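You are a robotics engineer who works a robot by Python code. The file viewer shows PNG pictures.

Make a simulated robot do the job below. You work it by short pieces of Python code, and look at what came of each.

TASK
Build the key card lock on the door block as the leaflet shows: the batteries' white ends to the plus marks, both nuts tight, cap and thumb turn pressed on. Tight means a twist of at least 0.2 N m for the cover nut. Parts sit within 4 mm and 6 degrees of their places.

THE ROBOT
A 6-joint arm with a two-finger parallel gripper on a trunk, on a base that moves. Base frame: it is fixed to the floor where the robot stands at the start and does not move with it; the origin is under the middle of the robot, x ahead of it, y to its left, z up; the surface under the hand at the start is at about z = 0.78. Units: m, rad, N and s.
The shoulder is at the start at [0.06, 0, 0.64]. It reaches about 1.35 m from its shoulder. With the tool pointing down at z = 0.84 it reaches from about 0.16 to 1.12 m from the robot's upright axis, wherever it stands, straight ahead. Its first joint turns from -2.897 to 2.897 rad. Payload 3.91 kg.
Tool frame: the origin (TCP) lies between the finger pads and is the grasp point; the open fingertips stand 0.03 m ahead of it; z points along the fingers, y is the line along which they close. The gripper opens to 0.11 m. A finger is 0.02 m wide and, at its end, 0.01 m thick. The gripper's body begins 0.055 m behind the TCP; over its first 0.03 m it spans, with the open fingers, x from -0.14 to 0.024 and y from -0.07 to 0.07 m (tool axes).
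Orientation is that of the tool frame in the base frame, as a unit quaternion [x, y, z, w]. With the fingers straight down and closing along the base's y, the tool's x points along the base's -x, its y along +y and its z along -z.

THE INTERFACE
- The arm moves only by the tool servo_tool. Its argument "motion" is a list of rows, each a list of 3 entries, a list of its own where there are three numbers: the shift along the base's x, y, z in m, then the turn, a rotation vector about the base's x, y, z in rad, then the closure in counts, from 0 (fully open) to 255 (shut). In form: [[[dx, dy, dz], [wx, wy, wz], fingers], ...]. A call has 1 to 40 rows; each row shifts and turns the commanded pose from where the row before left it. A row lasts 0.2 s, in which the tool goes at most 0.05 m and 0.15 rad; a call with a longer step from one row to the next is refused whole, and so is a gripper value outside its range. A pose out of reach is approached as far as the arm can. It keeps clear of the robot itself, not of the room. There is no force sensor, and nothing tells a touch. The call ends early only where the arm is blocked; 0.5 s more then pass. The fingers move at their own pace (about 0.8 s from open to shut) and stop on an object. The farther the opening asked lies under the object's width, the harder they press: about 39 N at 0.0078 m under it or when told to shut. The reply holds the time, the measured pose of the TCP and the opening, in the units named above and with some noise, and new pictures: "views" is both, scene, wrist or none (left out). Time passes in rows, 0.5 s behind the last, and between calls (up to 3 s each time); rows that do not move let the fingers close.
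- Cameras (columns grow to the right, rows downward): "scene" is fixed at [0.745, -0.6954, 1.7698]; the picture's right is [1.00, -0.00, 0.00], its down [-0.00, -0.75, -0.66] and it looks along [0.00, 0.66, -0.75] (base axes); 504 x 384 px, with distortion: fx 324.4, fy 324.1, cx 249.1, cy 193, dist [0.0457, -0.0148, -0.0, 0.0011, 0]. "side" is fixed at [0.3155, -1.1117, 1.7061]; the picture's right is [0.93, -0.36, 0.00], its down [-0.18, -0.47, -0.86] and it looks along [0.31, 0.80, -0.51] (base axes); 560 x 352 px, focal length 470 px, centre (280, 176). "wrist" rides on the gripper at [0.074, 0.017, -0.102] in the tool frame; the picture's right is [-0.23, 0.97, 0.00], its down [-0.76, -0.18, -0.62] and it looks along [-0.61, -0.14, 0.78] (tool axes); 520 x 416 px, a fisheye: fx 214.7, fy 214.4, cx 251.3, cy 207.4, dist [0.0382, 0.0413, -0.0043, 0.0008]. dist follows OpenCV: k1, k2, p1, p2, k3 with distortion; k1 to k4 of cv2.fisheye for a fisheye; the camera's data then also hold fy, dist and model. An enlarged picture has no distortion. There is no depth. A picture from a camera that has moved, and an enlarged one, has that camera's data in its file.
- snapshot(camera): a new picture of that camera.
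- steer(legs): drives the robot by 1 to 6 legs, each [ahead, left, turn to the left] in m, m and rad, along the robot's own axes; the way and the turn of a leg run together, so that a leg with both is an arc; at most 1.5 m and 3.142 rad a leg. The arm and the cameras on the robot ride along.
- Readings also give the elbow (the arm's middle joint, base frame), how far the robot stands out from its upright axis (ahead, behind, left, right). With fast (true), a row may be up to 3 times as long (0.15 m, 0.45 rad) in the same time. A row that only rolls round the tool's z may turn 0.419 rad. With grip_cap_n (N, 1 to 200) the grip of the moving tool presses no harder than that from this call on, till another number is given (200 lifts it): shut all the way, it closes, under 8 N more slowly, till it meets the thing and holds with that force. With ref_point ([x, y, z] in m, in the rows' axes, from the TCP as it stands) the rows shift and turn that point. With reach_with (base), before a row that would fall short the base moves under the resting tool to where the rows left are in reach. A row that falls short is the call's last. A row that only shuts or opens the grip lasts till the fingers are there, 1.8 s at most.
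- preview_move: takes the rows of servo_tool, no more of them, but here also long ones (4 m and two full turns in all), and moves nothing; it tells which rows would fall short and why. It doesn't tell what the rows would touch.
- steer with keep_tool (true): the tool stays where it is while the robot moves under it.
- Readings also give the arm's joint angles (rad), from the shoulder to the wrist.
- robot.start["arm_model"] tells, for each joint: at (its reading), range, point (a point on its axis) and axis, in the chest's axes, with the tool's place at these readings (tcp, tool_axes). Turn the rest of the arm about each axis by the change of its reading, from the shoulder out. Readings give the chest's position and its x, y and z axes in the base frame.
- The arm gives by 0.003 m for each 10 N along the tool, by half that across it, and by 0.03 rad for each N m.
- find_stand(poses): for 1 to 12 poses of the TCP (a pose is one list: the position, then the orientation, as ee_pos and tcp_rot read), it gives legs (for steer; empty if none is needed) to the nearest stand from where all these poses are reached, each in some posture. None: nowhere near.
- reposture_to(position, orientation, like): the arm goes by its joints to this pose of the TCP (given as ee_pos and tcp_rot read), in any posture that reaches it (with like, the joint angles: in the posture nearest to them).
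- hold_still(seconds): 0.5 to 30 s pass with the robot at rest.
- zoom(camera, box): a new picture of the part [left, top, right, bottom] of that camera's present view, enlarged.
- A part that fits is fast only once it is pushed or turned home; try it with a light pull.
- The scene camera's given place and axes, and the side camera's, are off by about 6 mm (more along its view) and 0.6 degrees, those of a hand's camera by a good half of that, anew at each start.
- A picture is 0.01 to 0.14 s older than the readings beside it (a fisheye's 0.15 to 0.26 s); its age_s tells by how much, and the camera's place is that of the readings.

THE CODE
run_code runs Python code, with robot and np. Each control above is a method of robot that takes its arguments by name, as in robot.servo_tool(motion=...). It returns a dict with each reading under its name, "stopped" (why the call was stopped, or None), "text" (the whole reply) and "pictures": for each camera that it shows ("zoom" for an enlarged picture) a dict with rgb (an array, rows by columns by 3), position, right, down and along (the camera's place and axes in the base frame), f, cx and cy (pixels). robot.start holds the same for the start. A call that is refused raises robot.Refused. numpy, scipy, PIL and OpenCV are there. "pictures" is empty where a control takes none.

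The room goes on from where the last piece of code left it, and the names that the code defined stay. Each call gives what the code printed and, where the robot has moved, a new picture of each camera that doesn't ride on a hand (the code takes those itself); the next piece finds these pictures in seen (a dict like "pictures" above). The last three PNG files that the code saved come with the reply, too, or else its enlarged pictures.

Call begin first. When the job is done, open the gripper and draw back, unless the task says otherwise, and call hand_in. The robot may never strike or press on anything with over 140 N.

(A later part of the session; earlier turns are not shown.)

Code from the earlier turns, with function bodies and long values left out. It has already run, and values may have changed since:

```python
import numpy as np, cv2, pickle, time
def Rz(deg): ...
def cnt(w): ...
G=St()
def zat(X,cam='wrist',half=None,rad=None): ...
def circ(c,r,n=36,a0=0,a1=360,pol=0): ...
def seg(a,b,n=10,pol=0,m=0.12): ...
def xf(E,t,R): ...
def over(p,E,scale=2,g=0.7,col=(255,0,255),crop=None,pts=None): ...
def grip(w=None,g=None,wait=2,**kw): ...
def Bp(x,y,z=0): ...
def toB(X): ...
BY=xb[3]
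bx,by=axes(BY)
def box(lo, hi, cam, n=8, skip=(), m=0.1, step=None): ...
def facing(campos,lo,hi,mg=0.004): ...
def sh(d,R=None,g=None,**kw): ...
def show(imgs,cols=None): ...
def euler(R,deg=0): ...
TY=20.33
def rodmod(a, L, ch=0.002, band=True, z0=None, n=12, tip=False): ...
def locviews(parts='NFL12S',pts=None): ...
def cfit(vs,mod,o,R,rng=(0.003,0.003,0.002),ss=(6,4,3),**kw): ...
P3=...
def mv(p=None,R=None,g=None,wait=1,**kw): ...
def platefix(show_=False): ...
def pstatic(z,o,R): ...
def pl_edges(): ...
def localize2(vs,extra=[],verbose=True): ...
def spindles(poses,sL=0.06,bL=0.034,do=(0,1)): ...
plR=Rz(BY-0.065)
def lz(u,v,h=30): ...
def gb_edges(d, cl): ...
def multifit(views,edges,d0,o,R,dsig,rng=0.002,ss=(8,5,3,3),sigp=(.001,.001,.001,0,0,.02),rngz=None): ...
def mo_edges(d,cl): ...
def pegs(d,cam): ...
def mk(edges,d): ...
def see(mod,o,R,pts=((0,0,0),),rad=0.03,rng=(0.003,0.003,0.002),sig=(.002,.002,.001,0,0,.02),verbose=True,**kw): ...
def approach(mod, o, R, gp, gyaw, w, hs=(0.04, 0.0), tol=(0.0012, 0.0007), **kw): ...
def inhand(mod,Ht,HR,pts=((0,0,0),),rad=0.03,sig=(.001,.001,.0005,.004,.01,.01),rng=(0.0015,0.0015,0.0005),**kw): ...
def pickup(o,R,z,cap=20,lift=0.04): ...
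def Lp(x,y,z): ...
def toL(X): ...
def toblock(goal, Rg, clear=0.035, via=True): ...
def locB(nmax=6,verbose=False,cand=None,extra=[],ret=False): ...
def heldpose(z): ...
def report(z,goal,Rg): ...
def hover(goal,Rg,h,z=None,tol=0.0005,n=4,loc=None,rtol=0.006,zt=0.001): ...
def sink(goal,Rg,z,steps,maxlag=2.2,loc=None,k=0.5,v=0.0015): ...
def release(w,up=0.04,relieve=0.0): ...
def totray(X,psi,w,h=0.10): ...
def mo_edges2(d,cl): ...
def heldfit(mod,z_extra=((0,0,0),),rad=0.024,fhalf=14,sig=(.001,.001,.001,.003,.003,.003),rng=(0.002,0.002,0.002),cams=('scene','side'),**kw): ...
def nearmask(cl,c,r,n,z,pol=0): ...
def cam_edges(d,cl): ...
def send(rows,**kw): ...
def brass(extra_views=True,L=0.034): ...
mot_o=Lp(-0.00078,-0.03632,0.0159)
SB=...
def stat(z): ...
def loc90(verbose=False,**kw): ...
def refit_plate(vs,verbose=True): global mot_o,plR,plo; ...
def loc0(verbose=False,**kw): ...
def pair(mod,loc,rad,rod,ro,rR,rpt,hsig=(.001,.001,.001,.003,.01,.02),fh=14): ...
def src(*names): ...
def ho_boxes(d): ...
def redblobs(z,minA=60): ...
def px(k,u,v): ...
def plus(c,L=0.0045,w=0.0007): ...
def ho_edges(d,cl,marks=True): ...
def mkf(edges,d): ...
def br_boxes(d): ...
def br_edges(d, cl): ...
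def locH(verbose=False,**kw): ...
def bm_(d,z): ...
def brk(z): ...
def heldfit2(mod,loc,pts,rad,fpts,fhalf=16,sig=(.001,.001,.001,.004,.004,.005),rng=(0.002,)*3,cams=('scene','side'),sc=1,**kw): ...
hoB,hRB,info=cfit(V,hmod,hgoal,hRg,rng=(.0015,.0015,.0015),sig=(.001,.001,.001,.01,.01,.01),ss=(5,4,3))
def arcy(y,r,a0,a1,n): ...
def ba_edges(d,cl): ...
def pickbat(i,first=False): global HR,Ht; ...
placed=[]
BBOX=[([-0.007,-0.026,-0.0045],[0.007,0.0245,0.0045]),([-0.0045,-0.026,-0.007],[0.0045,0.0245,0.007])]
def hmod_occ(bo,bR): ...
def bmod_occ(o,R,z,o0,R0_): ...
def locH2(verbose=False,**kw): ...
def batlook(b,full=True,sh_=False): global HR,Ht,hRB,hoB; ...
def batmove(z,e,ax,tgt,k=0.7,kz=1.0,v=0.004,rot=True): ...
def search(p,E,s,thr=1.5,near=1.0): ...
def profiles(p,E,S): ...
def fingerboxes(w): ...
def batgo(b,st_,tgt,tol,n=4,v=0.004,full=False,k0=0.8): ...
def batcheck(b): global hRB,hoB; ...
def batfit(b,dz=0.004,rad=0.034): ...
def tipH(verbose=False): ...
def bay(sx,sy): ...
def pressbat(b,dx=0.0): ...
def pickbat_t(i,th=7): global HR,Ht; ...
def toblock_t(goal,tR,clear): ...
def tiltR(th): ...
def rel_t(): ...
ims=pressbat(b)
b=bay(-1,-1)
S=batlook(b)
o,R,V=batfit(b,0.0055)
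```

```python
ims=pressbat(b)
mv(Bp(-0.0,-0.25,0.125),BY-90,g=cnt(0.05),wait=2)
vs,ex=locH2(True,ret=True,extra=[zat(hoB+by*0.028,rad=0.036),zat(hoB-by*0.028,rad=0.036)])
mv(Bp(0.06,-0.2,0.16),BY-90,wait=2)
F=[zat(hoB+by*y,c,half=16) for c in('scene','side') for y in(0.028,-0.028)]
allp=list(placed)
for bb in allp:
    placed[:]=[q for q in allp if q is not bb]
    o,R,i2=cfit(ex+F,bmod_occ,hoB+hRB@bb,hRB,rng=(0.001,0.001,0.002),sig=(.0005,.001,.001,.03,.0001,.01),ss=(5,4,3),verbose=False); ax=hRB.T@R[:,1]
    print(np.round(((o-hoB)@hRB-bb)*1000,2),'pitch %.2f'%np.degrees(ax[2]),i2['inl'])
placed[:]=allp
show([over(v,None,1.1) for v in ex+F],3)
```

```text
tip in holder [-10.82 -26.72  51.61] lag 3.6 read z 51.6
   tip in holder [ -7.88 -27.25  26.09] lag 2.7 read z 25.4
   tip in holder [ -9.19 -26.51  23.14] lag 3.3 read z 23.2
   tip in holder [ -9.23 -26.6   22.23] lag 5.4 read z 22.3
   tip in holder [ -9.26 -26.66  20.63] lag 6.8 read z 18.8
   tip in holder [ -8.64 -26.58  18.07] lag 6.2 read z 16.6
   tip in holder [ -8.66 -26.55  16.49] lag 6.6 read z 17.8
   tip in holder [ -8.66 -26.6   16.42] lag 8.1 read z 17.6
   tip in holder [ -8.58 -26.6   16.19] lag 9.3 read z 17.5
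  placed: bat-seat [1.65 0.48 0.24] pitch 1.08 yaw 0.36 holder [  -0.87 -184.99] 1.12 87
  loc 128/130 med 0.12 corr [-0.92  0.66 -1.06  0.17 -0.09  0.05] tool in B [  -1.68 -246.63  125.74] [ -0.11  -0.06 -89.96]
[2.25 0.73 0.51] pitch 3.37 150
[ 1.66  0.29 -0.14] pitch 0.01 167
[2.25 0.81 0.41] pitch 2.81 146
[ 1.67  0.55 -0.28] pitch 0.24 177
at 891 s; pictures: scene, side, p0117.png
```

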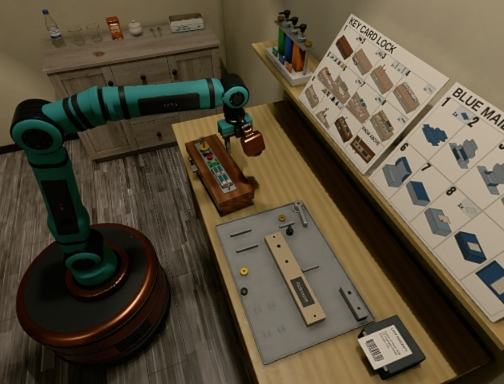

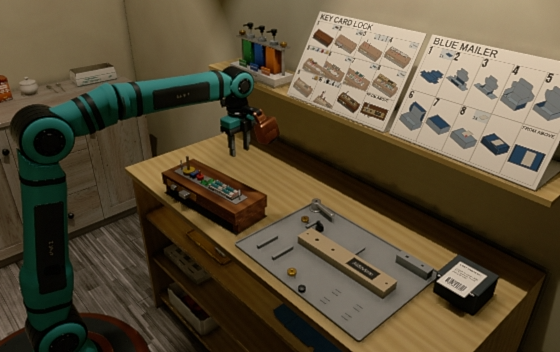

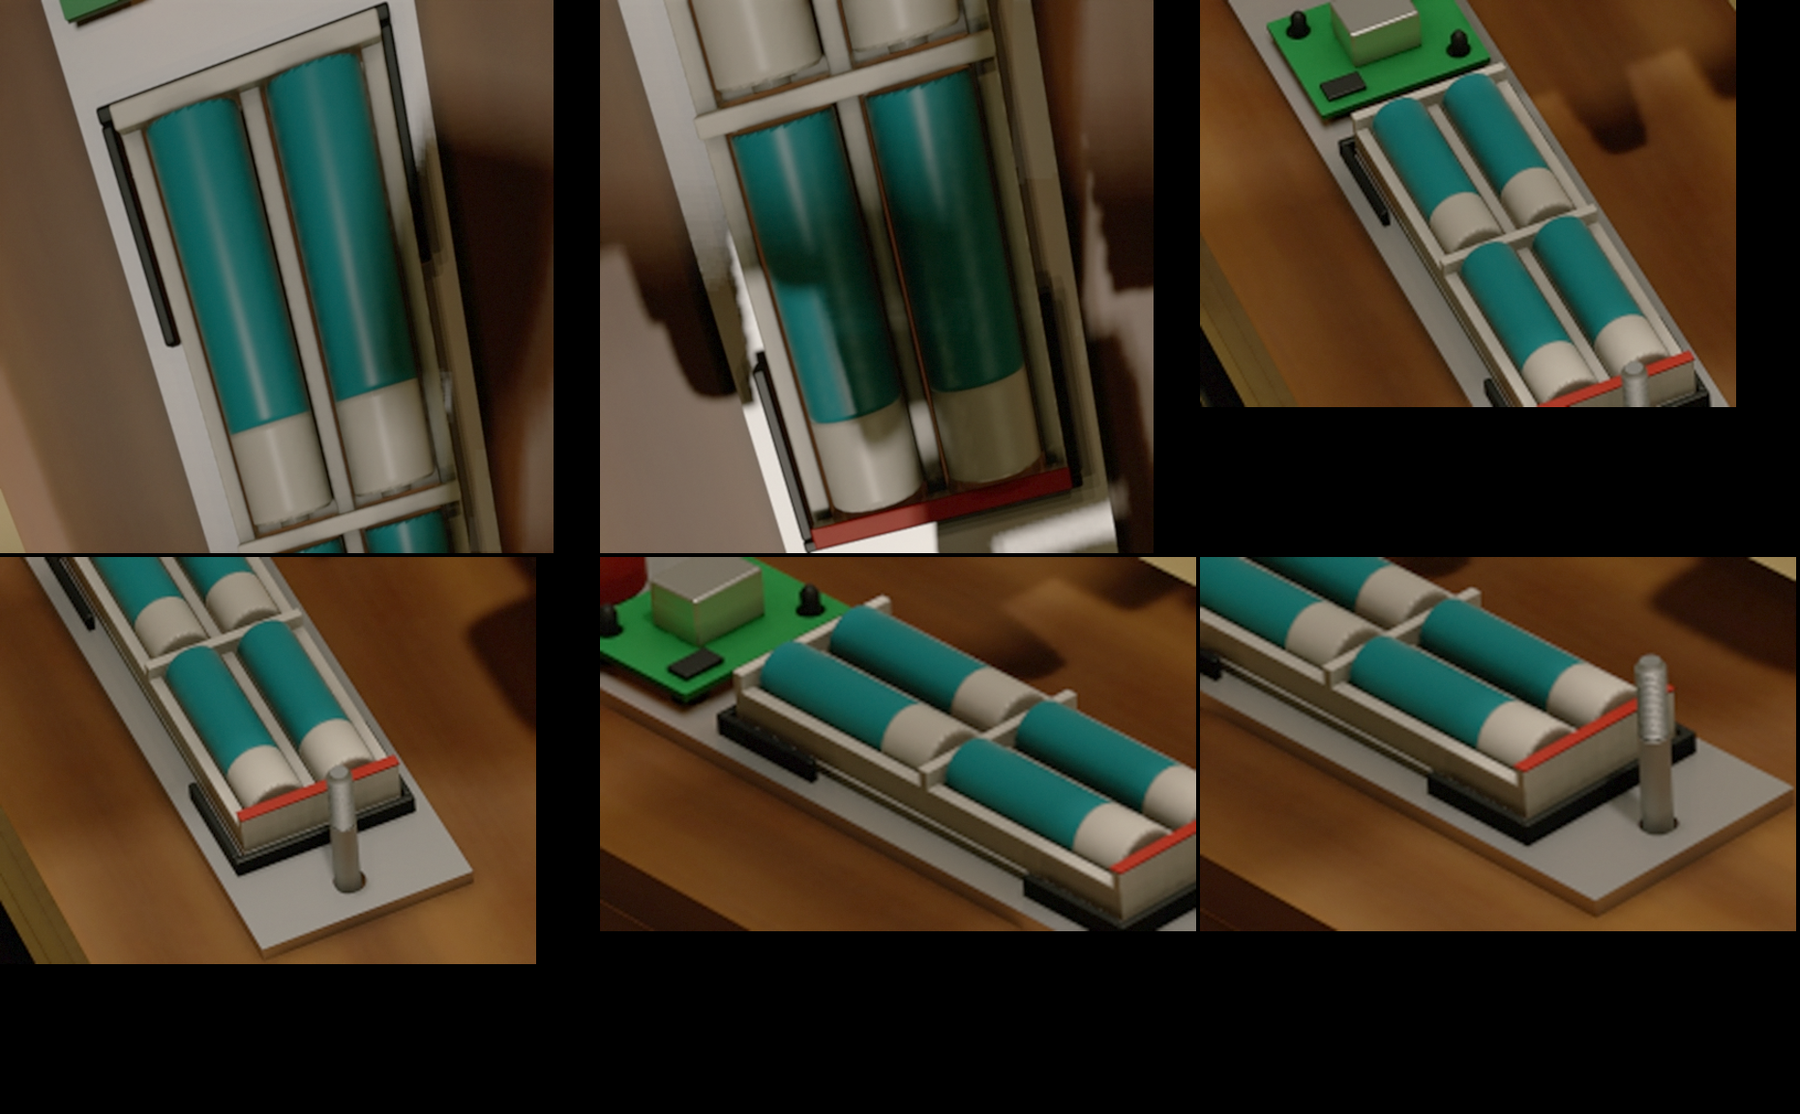

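```python
refit_plate(vs)
hm=hmod_occ(None,None); V=ex+F
hoB,hRB,i1=cfit(V,hm,Lp(0,-0.186,0.0003),plR,rng=(0.002,0.002,0.0005),sig=(.001,.001,.0005,.005,.005,.01),ss=(6,4,3)); print('holder',np.round(toB(hoB)*1000,2),euler(hRB,BY))
ims=[hm(hoB,hRB,v,hoB,hRB) for v in V]
for bb in allp:
    placed[:]=[q for q in allp if q is not bb]
    o,R,i2=cfit(V,bmod_occ,hoB+hRB@bb,hRB,rng=(0.001,0.001,0.002),sig=(.0005,.001,.001,.03,.0001,.01),ss=(5,4,3),verbose=False); ax=hRB.T@R[:,1]
    print(np.round(((o-hoB)@hRB-bb)*1000,2),'pitch %.2f'%np.degrees(ax[2]),i2['inl']); ims=[np.vstack([E,bmod_occ(o,R,v,o,R)]) for E,v in zip(ims,V)]
placed[:]=allp
show([over(v,E,1.1) for v,E in zip(V,ims)],3)
```

```text
fit inl 477/480/3592 med 0.14 px
plate now [-0.56  0.63  4.  ] [0.   0.   0.31] stud2 hole [   0.84 -255.37    4.  ]
  fit 370/490/700 med 0.47  shift mm [ 0.07  0.1  -0.28] rot deg [ 0.19 -0.04 -0.03] sd [0.02 0.03 0.04]
holder [   1.23 -184.53    4.27] [ 0.16 -0.12  0.28]
[0.06 0.27 0.07] pitch 1.26 138
[0.01 0.03 0.02] pitch -0.20 154
[0.55 0.23 0.24] pitch 0.49 157
[-0.05  0.01 -0.15] pitch 0.12 176
at 891 s; pictures: p0118.png
```

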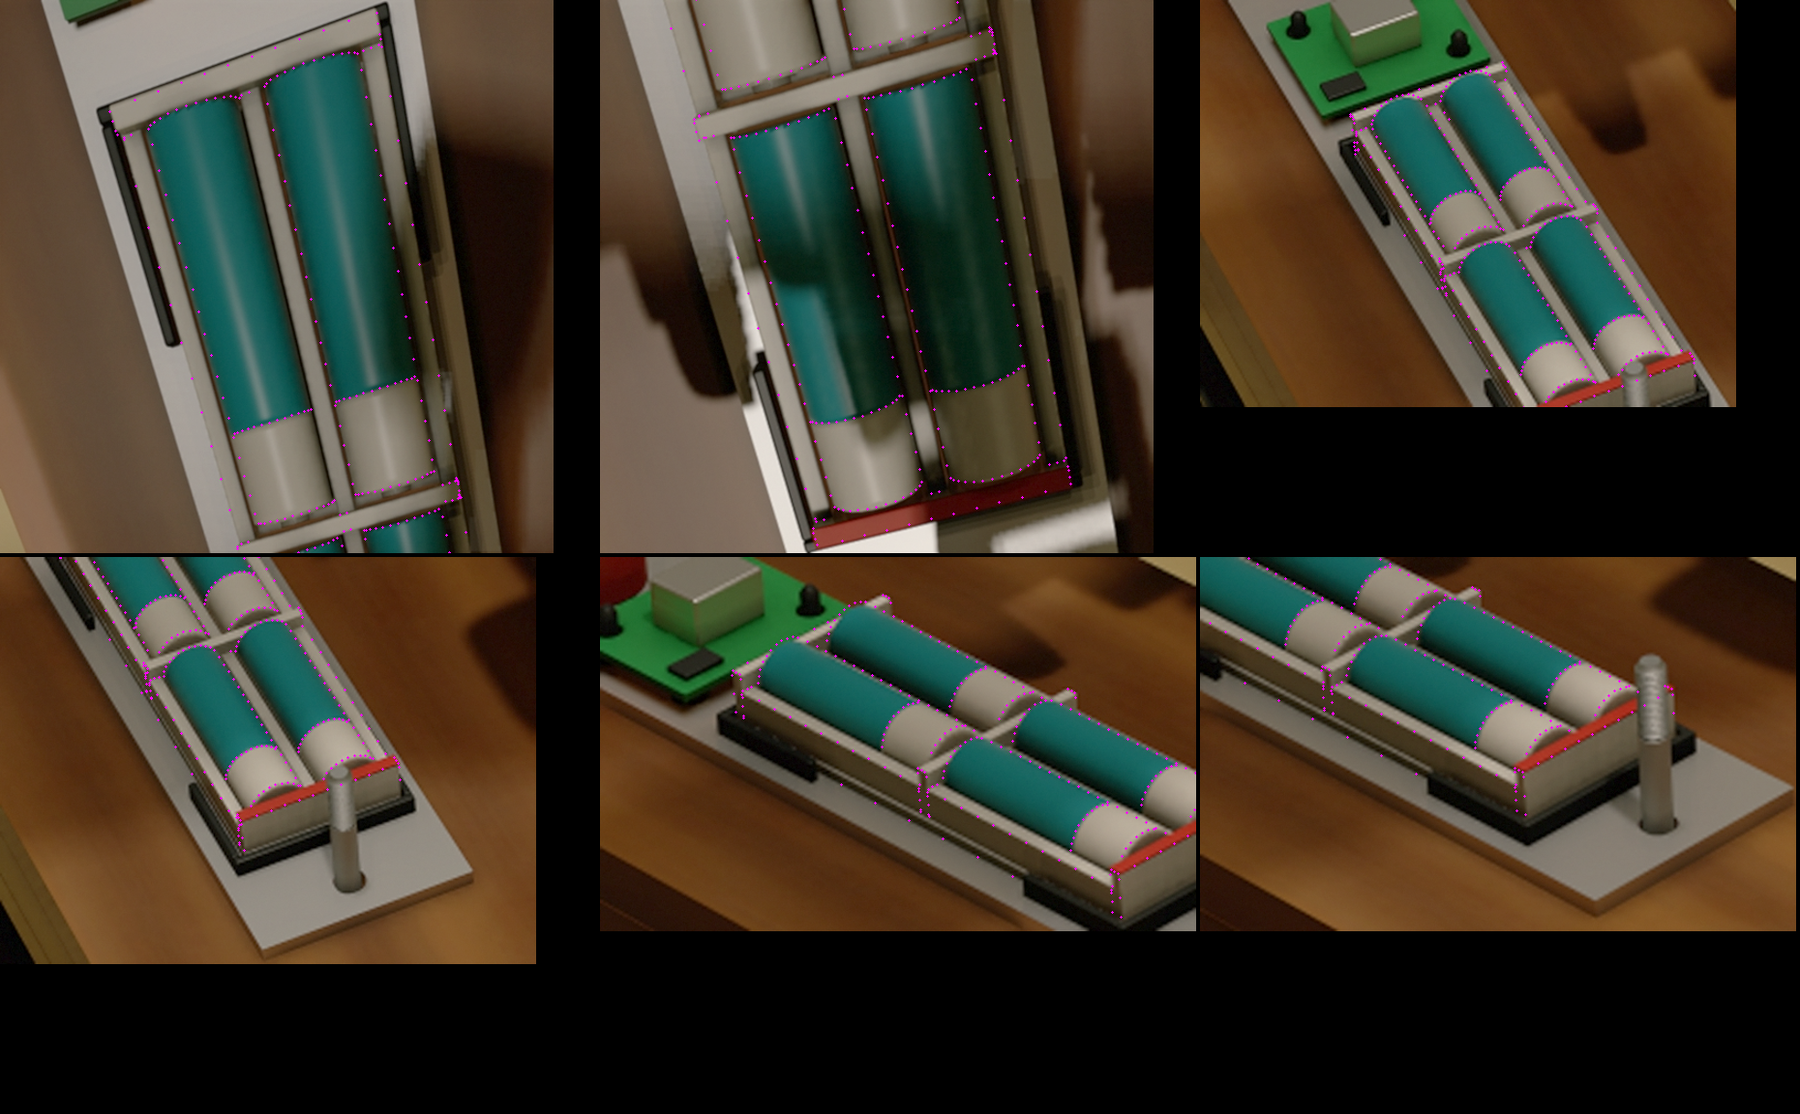

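```python
show([over(zat(Bp(0,y,0.015),c,half=16),None,1.15,0.55) for c in('scene','side') for y in(0.0,-0.045,-0.095)],3)
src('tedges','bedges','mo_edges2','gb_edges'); print(mot_o, toB(mot_o))
```

```text
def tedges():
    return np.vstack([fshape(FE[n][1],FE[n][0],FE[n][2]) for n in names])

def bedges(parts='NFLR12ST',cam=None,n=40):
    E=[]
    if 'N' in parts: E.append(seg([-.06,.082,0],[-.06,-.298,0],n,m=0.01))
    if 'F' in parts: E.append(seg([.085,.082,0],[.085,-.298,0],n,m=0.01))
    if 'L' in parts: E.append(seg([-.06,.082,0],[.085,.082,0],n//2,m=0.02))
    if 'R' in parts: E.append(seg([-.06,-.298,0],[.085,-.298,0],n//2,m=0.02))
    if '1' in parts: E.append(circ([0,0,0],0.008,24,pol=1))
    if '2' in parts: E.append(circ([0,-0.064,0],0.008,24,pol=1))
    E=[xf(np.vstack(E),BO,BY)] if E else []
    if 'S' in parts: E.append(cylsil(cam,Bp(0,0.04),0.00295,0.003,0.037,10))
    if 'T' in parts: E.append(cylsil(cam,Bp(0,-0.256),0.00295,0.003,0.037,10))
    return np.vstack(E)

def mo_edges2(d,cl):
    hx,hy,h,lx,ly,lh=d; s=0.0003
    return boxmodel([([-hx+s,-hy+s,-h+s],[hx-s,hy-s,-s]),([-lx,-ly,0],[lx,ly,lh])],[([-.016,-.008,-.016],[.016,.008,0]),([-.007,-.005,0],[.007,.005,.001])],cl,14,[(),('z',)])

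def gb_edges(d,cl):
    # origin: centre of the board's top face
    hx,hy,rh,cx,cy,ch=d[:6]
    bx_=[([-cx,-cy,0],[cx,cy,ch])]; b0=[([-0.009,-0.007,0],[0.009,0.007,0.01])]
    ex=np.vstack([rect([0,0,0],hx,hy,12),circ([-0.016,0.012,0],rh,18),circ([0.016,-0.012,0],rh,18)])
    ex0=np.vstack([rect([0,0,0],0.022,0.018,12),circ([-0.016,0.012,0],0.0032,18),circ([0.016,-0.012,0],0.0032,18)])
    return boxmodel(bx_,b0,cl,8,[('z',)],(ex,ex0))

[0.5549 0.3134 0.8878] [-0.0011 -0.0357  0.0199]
at 891 s; pictures: p0119.png
```

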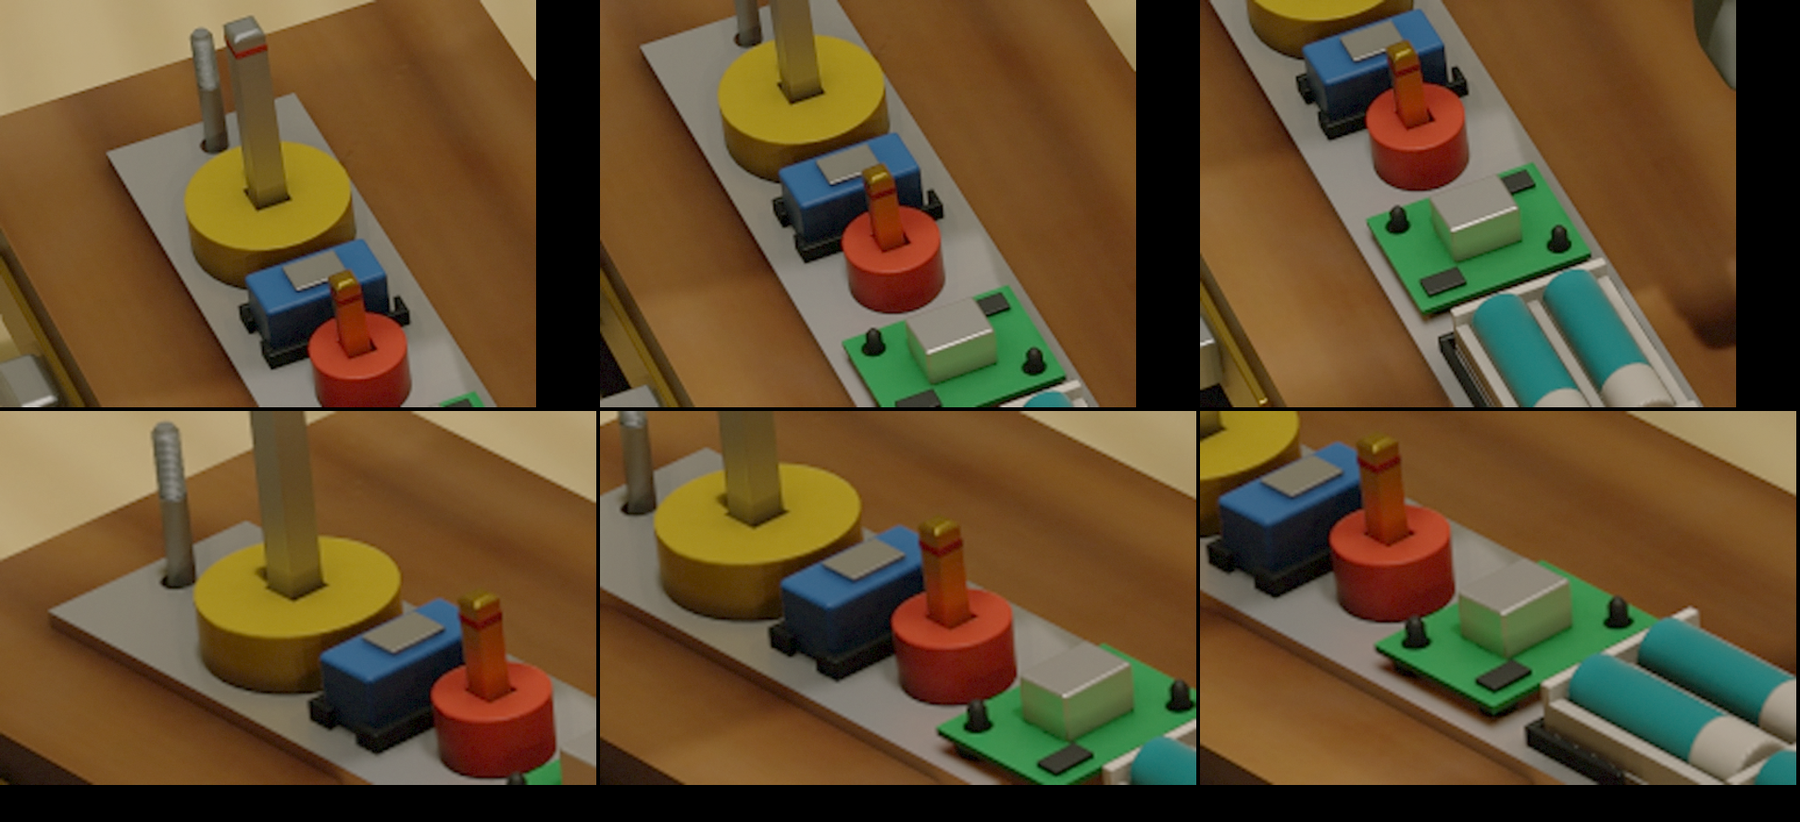

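```python
print(P3)
SB[-1]=(list(toB(hoB)+[-0.0205,-0.0555,0]),list(toB(hoB)+[0.0205,0.0555,0.0145]))
mv(Bp(0.0,-0.12,0.16),BY-90,g=cnt(0.05))
sp=spindles([((0.0,-0.115,0.135),BY-90),((0.075,-0.04,0.135),BY)],sL=0.05,bL=0.022)
```

```text
[((-0.06, 0.082, 0), 30), ((0.085, 0.082, 0), 30), ((0, 0.04, 0.02), 25), ((-0.06, -0.14, 0), 30), ((0.085, -0.2, 0), 30), ((0, -0.256, 0.02), 25), ((0, -0.064, 0), 25), ((0, 0, 0), 25)]
mv: off by [-3.3  2.7 -0.6] - resync
  loc 200/208 med 0.08 corr [ 0.61 -1.23  4.84  0.2  -0.31  0.86] tool in B [   1.25 -117.42  141.3 ] [ -0.1   -0.03 -89.97]
  loc 541/582 med 0.29 corr [ 0.54 -0.05 -0.21 -0.76 -1.4   0.46] tool in B [ 76.68 -41.87 136.81] [0.01 0.02 0.02]
  fit 160/215/240 med 0.37  shift mm [-0.15  0.03 -0.43] rot deg [ 0.08 -0.22  0.57] sd [0.04 0.06 0.1 ]
top [ 0.11  0.54 72.07] rot [-0.03 -0.23  0.57] at block top [0.4 0.5 0. ]
  fit 155/196/218 med 0.50  shift mm [-0.16  0.13  0.13] rot deg [ 0.71 -1.71 -1.14] sd [0.03 0.05 0.1 ]
top [ -2.32 -63.25  41.93] rot [-0.13 -1.85 -1.14] at block top [ -0.97 -63.36   0.02]
at 897 s; pictures: scene, side, p0120.png
```

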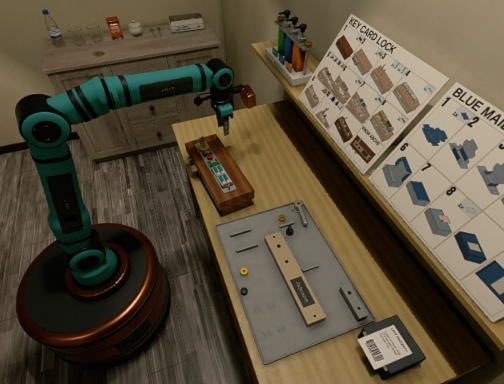

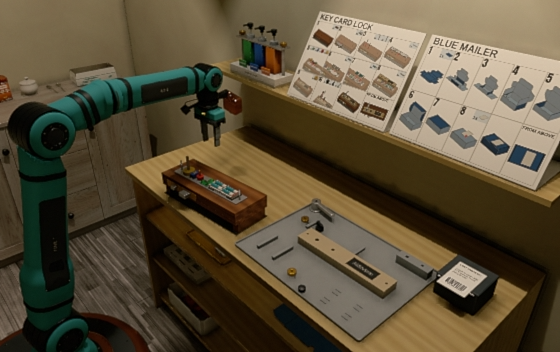

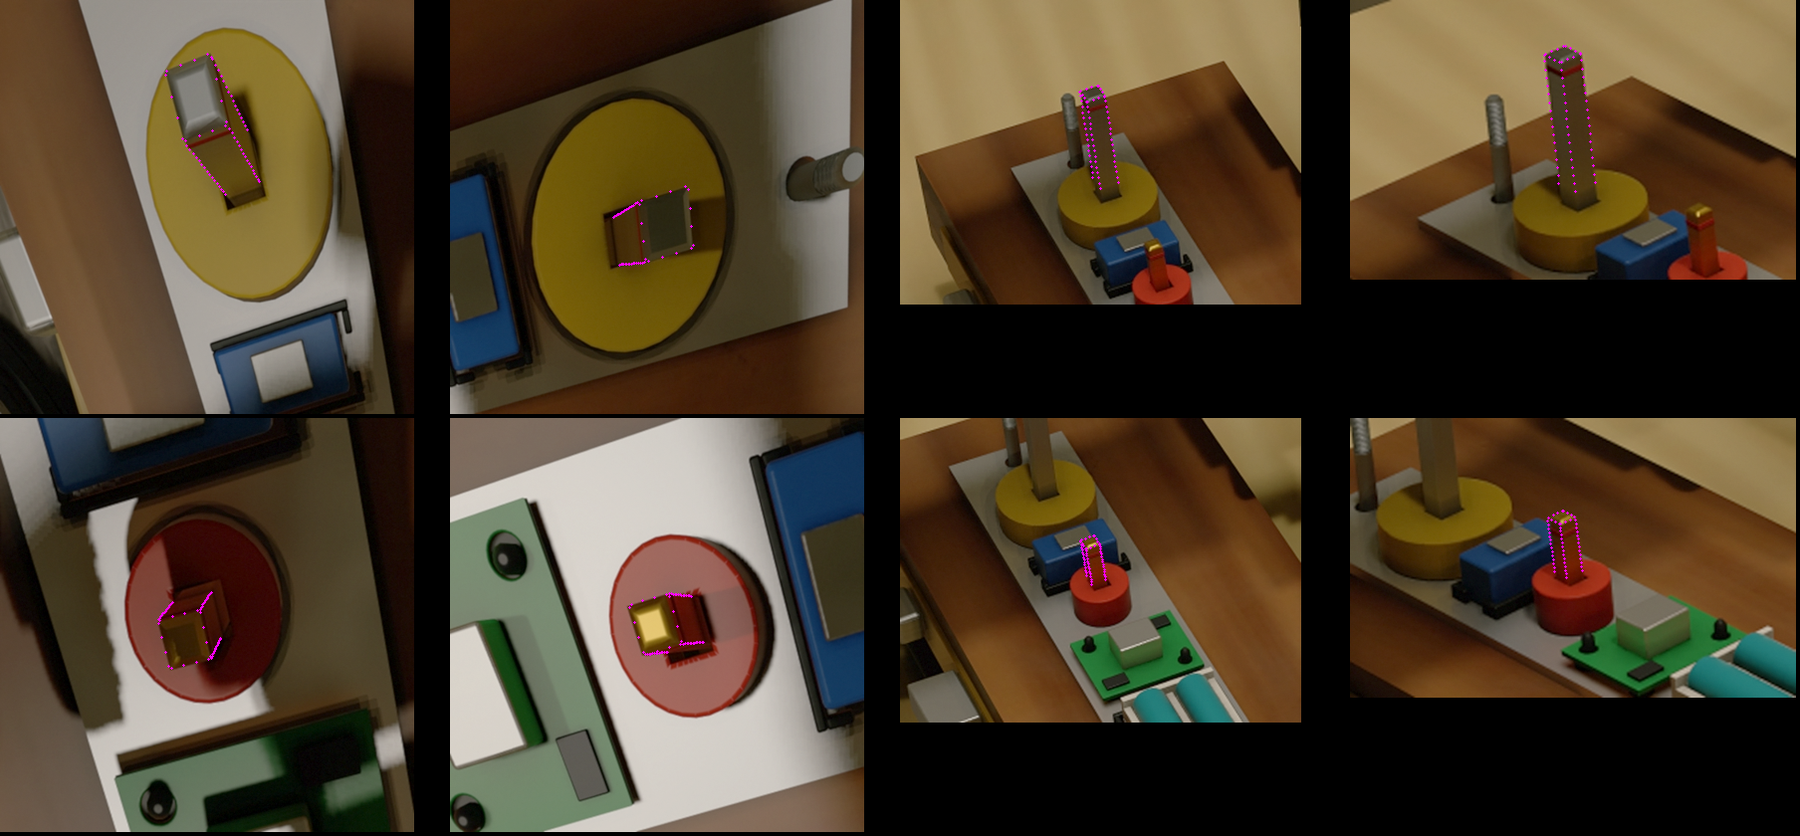

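```python
mv(Bp(0.03,-0.07,0.135),BY-45,w=0.14); mv(Bp(0,-0.064,0.125),BY-90,g=cnt(0.02),w=0.14); mv(Bp(0,-0.064,0.085),v=0.015,wait=2)
def tcpto(q,loc,tol=0.0005,n=4,zt=0.0015,z=None):
    z=z or loc()
    for i in range(n+1):
        e=toB(z['tp']+z['tRe']@[0,0,0.025])+[0,0,0.025]-np.array(q); print('   tcp err',np.round(e*1000,2),'lag %.1f'%((z['tp']-G.cp)[2]*1000))
        if (np.abs(e[:2]).max()<tol and abs(e[2])<zt) or i==n: break
        k=0.85 if i==0 else 0.6; sh(-Rz(BY)@(e*[k,k,1 if i==0 else 0.6]),v=0.008,wait=2); z=loc()
    return z
z=tcpto((0.0002,-0.064,0.060),loc90,tol=0.0004)
grip(0.0066,wait=3,grip_cap_n=6); print(G.w); z=loc90(True)
im=[over(zat(Bp(0,-0.064,0.03),half=30),None,1.1,0.5),over(zat(Bp(0,-0.064,0.03),'side',half=14),None,1.1,0.5)]
grip(0.02,wait=2); sh([0,0,0.03],v=0.01,wait=0); sh([0,0,0.04]-0.04*by,v=0.02,wait=2)
vs,ex=localize2(locviews(pts=P3),extra=[zat(Bp(0,-0.064,0.025),half=26)]); V=ex+[zat(Bp(0,-0.064,0.025),c,half=16) for c in('scene','side')]
brm=rodmod(0.003,0.022,n=14)
bro,brR,info=cfit(V,brm,Bp(0,-0.064,0.0418),Rz(BY),rng=(0.004,0.004,0.0005),sig=(.002,.002,.001,.05,.05,.1),ss=(12,6,4,3)); print(np.round(toB(bro)*1000,2),euler(brR,BY))
show(im+[over(v,brm(bro,brR,v,bro,brR),1.1) for v in V],3)
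```

```text
tcp err [ 1.1  -2.09 25.37] lag 2.4
   tcp err [-0.03 -0.1   0.42] lag 2.8
0.007
  loc 158/196 med 0.25 corr [-0.28  0.03  0.45  0.21 -0.78  0.72] tool in B [  1.1 -64.2  60.1] [ -0.38  -0.02 -90.01]
  loc 223/231 med 0.17 corr [-1.42  1.22 -0.28  0.53  0.22 -0.42] tool in B [   1.06 -101.5   130.94] [  0.08   0.31 -89.99]
  fit 121/165/174 med 0.59  shift mm [0.09 0.2  0.09] rot deg [-0.13  0.19  0.96] sd [0.04 0.06 0.08]
[  0.73 -62.74  41.64] [-0.03  0.23  0.96]
at 910 s; pictures: scene, side, p0121.png
```

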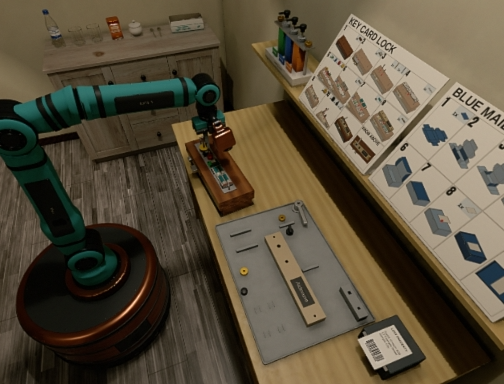

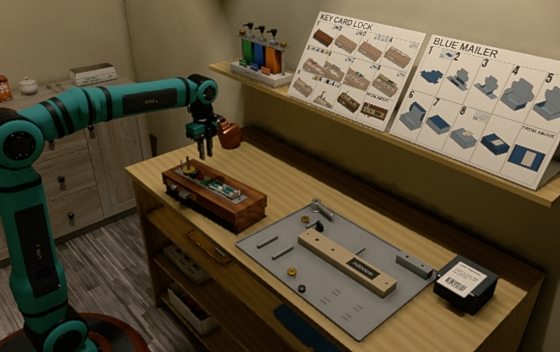

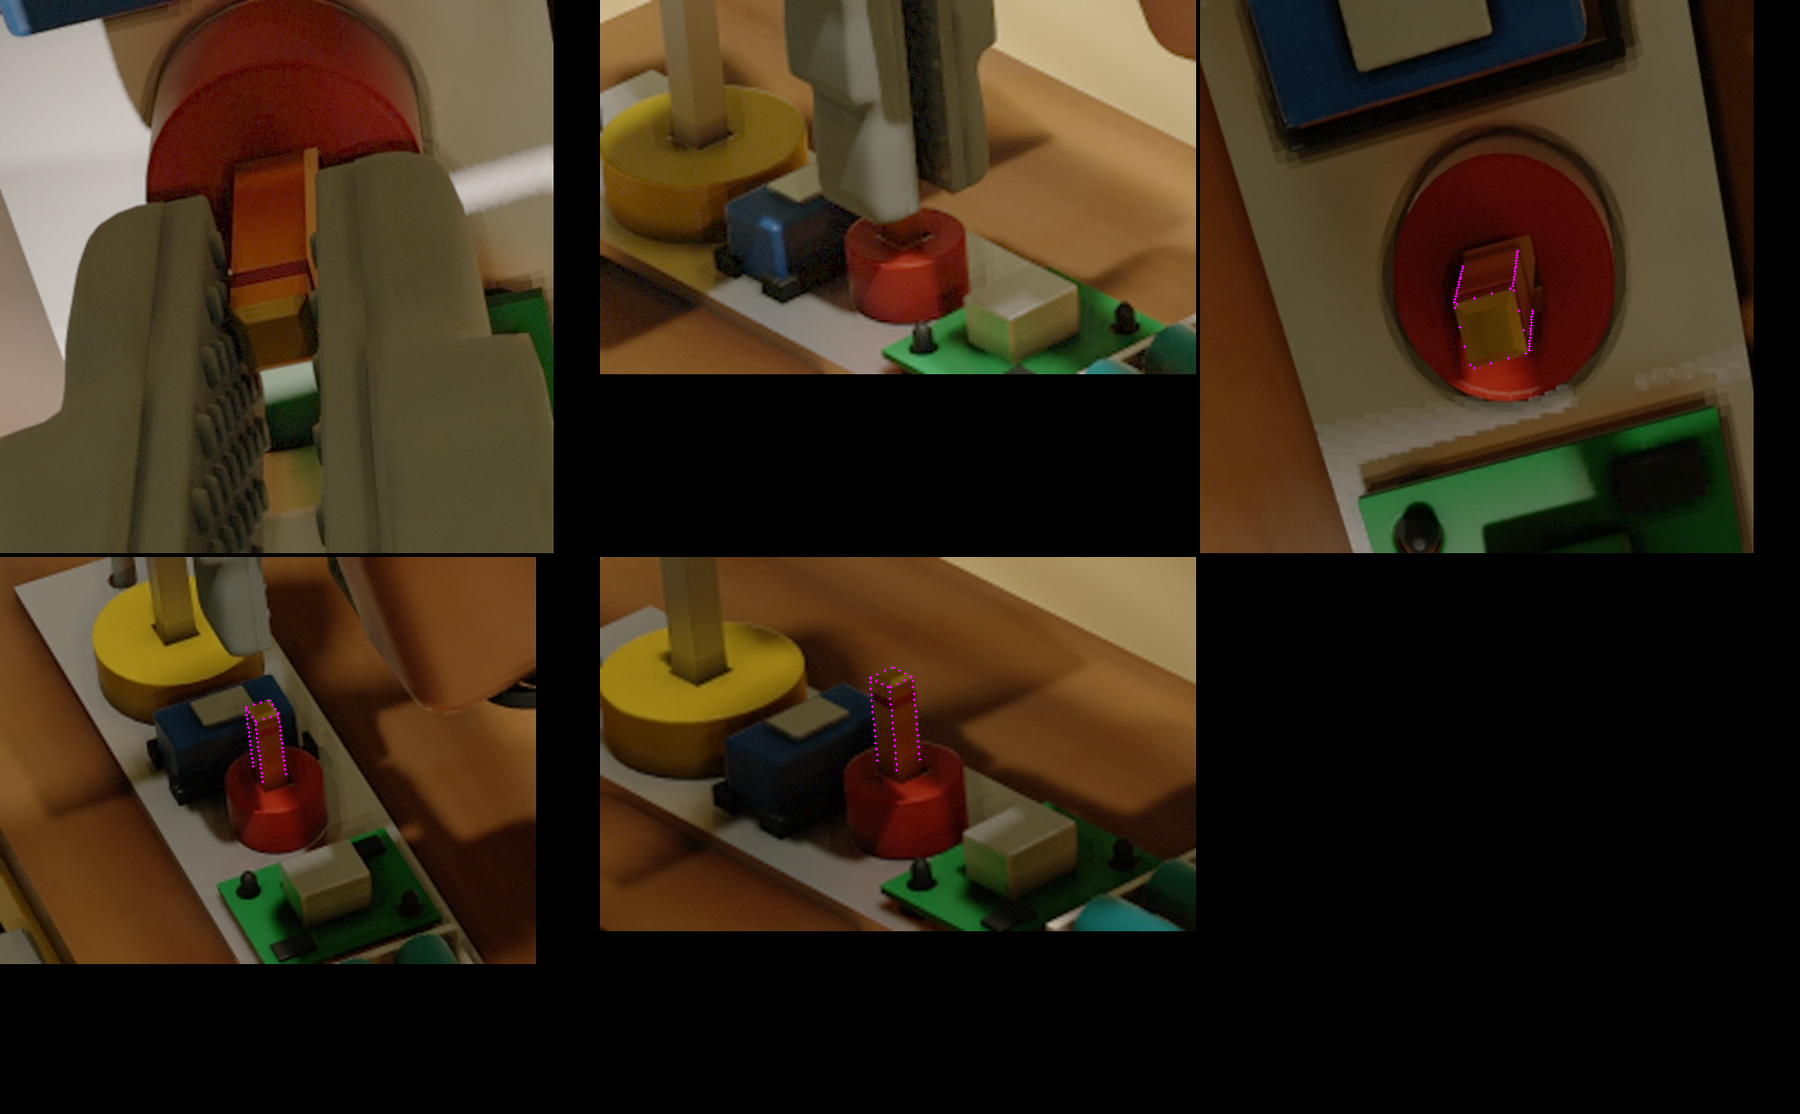

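```python
co=np.array([0.8319,-0.0939,0.8148]); cR_=Rz(21.2)
Cv=lambda x,y,z=0: co+cR_@[x,y,z]
cvfix=[zat(Cv(0,y,-0.005),c,half=24) for c in('scene','side') for y in(0.015,-0.235)]
totray(Cv(0,-0.04),TY-90,0.08,h=0.075); sh([0,0,0],wait=2)
cvv=[zat(Cv(0,0.02),rad=0.045),zat(Cv(0,-0.05),rad=0.04)]
mv(Cv(-0.045,-0.17,0.075),wait=2); cvv+=[zat(Cv(0,-0.075),rad=0.045),zat(Cv(0,-0.165),rad=0.05),zat(Cv(0,-0.25),rad=0.04)]
mv(Cv(0.02,-0.29,0.075),wait=2); cvv+=[zat(Cv(0,-0.19),rad=0.045),zat(Cv(0,-0.25),rad=0.04)]
cvd0=np.array([0.029,0.053,-0.269,0.029,0.0066,0.0053,0.0036,0.02,-0.13,-0.225])
def cv_edges(d,cl,n=70):
    a,y0,y1,h,r1,r2,r3,la,l0,l1=d[:10]
    E=box([-a,y1,-h],[a,y0,0],facing(cl,[-0.029,-0.269,-0.029],[0.029,0.053,0],0.012),[14,n,6],m=0.03)
    return np.vstack([E,circ([0,0,0],r1,28,pol=1),circ([0,-0.064,0],r2,24,pol=1),circ([0,0.04,0],r3,20,pol=1),circ([0,-0.256,0],r3,20,pol=1),
       seg([la,l0,0],[la,l1,0],20),seg([-la,l0,0],[-la,l1,0],20),seg([-la,l0,0],[la,l0,0],10),seg([-la,l1,0],[la,l1,0],10)])
show([over(z,xf(cv_edges(cvd0,(z['position']-co)@cR_),co,cR_),0.85) for z in cvv+cvfix],4)
```

```text
mv: off by [-3.2 -4.2  0.6] - resync
mv: off by [-0.1  3.3 -2.9] - resync
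at 922 s; pictures: scene, side, p0122.png
```

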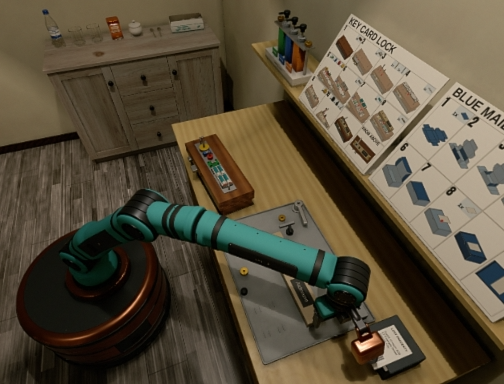

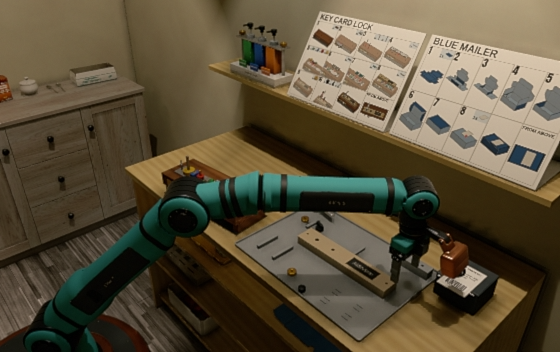

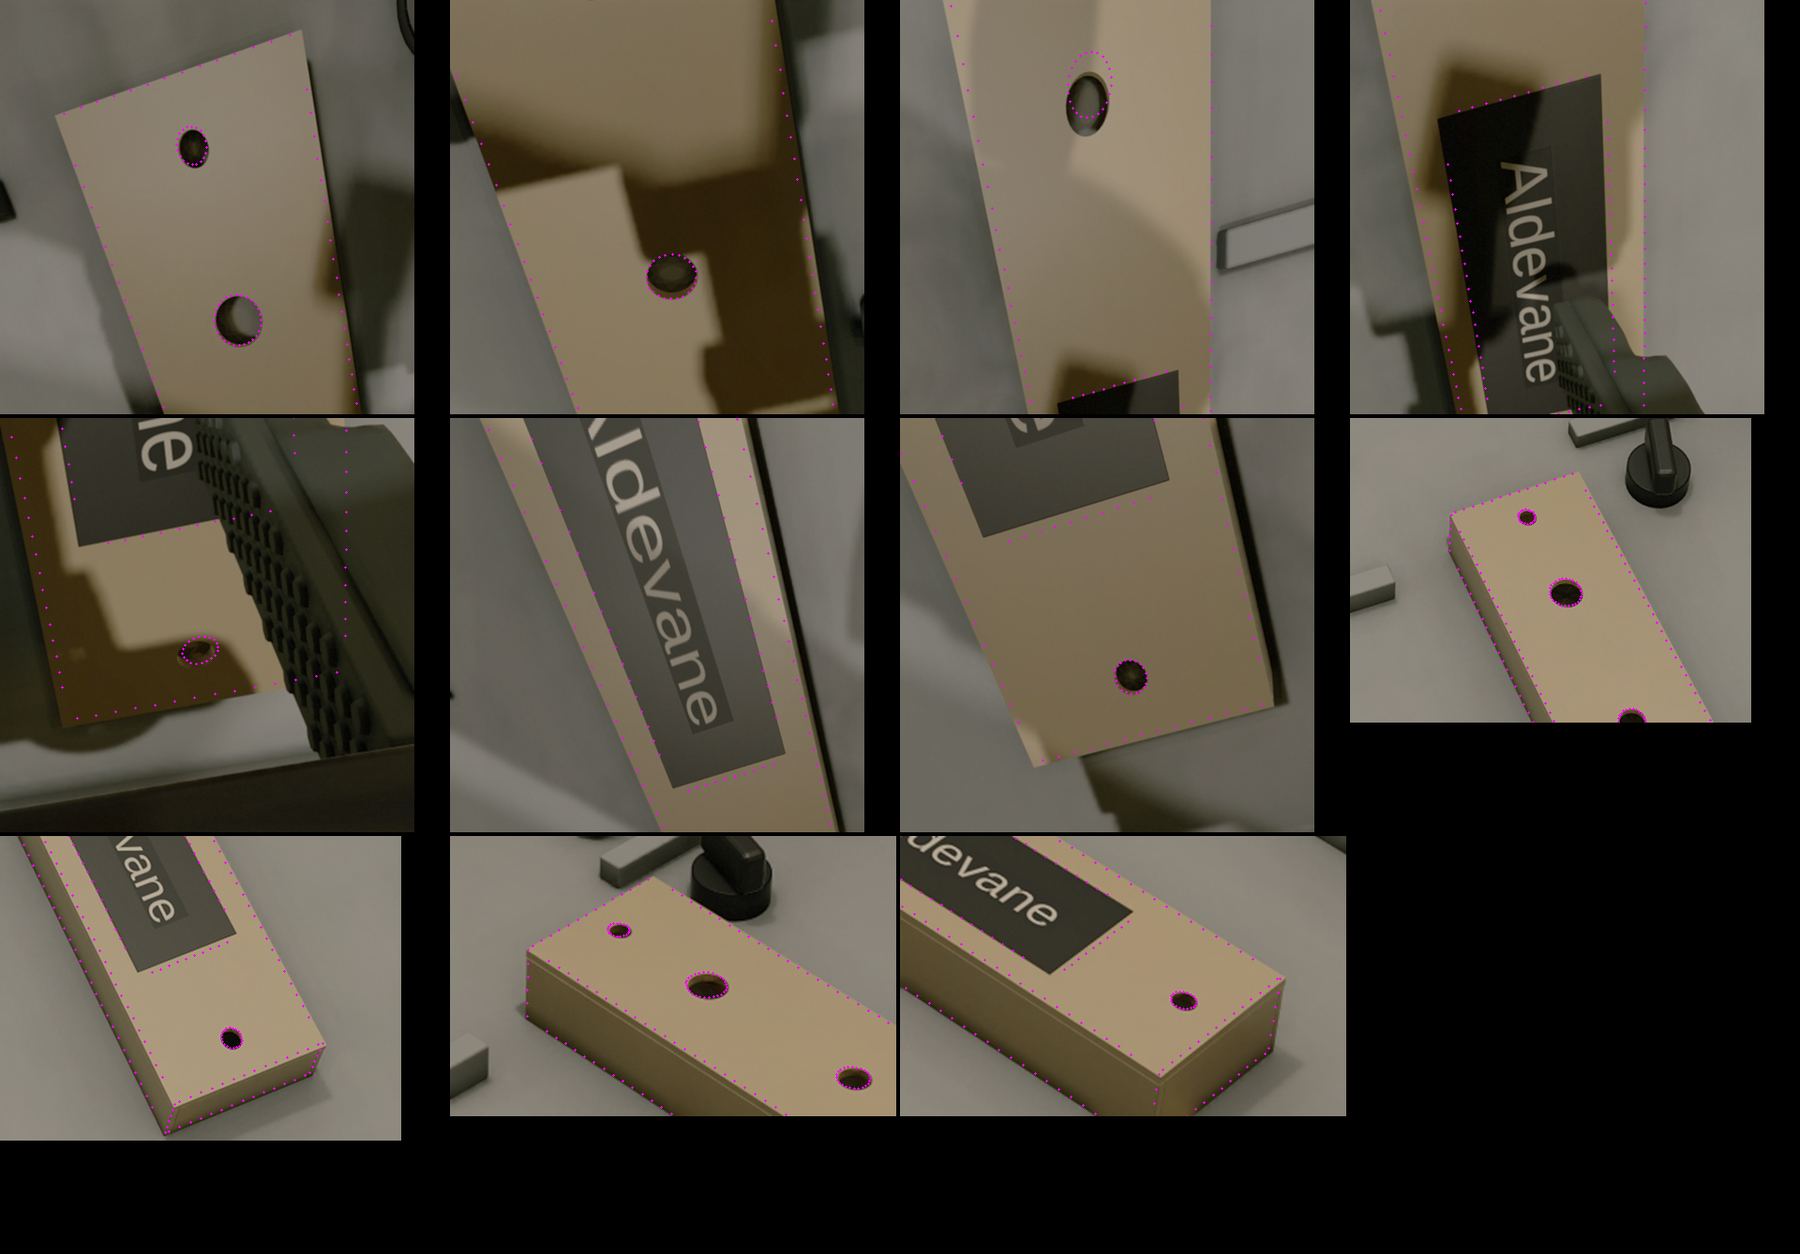

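```python
cvd0=np.array([0.0295,0.0535,-0.2695,0.029,0.0066,0.0053,0.0036,0.02,-0.131,-0.222])
co,cR_,cvd,ims=multifit(cvv+cvfix,cv_edges,cvd0,co,cR_,[.0005,.0007,.0007,.001,.0003,.0003,.0003,.0005,.001,.001],rng=0.003,rngz=0.002,ss=(7,5,3,2),sigp=(.001,.001,.001,.001,.002,.01))
show(ims,4)
```

```text
t [-0.25  0.25  0.25]
  t [-0.25 -0.   -0.75]
  t [ 1.5  -0.5  -0.75]
  t [-0.25 -0.25 -2.  ]
fit inl 1071/1105/3928 med 0.13 px
[ 0.8322 -0.094   0.8144] [-0.05 -0.09  0.8 ] [  29.99   53.95 -269.9    28.58    6.65    5.38    3.65   19.96 -128.03 -223.04] [0.02 0.06 0.05 0.07 0.04 0.03 0.03 0.03 0.07 0.06]
at 922 s; pictures: p0123.png
```

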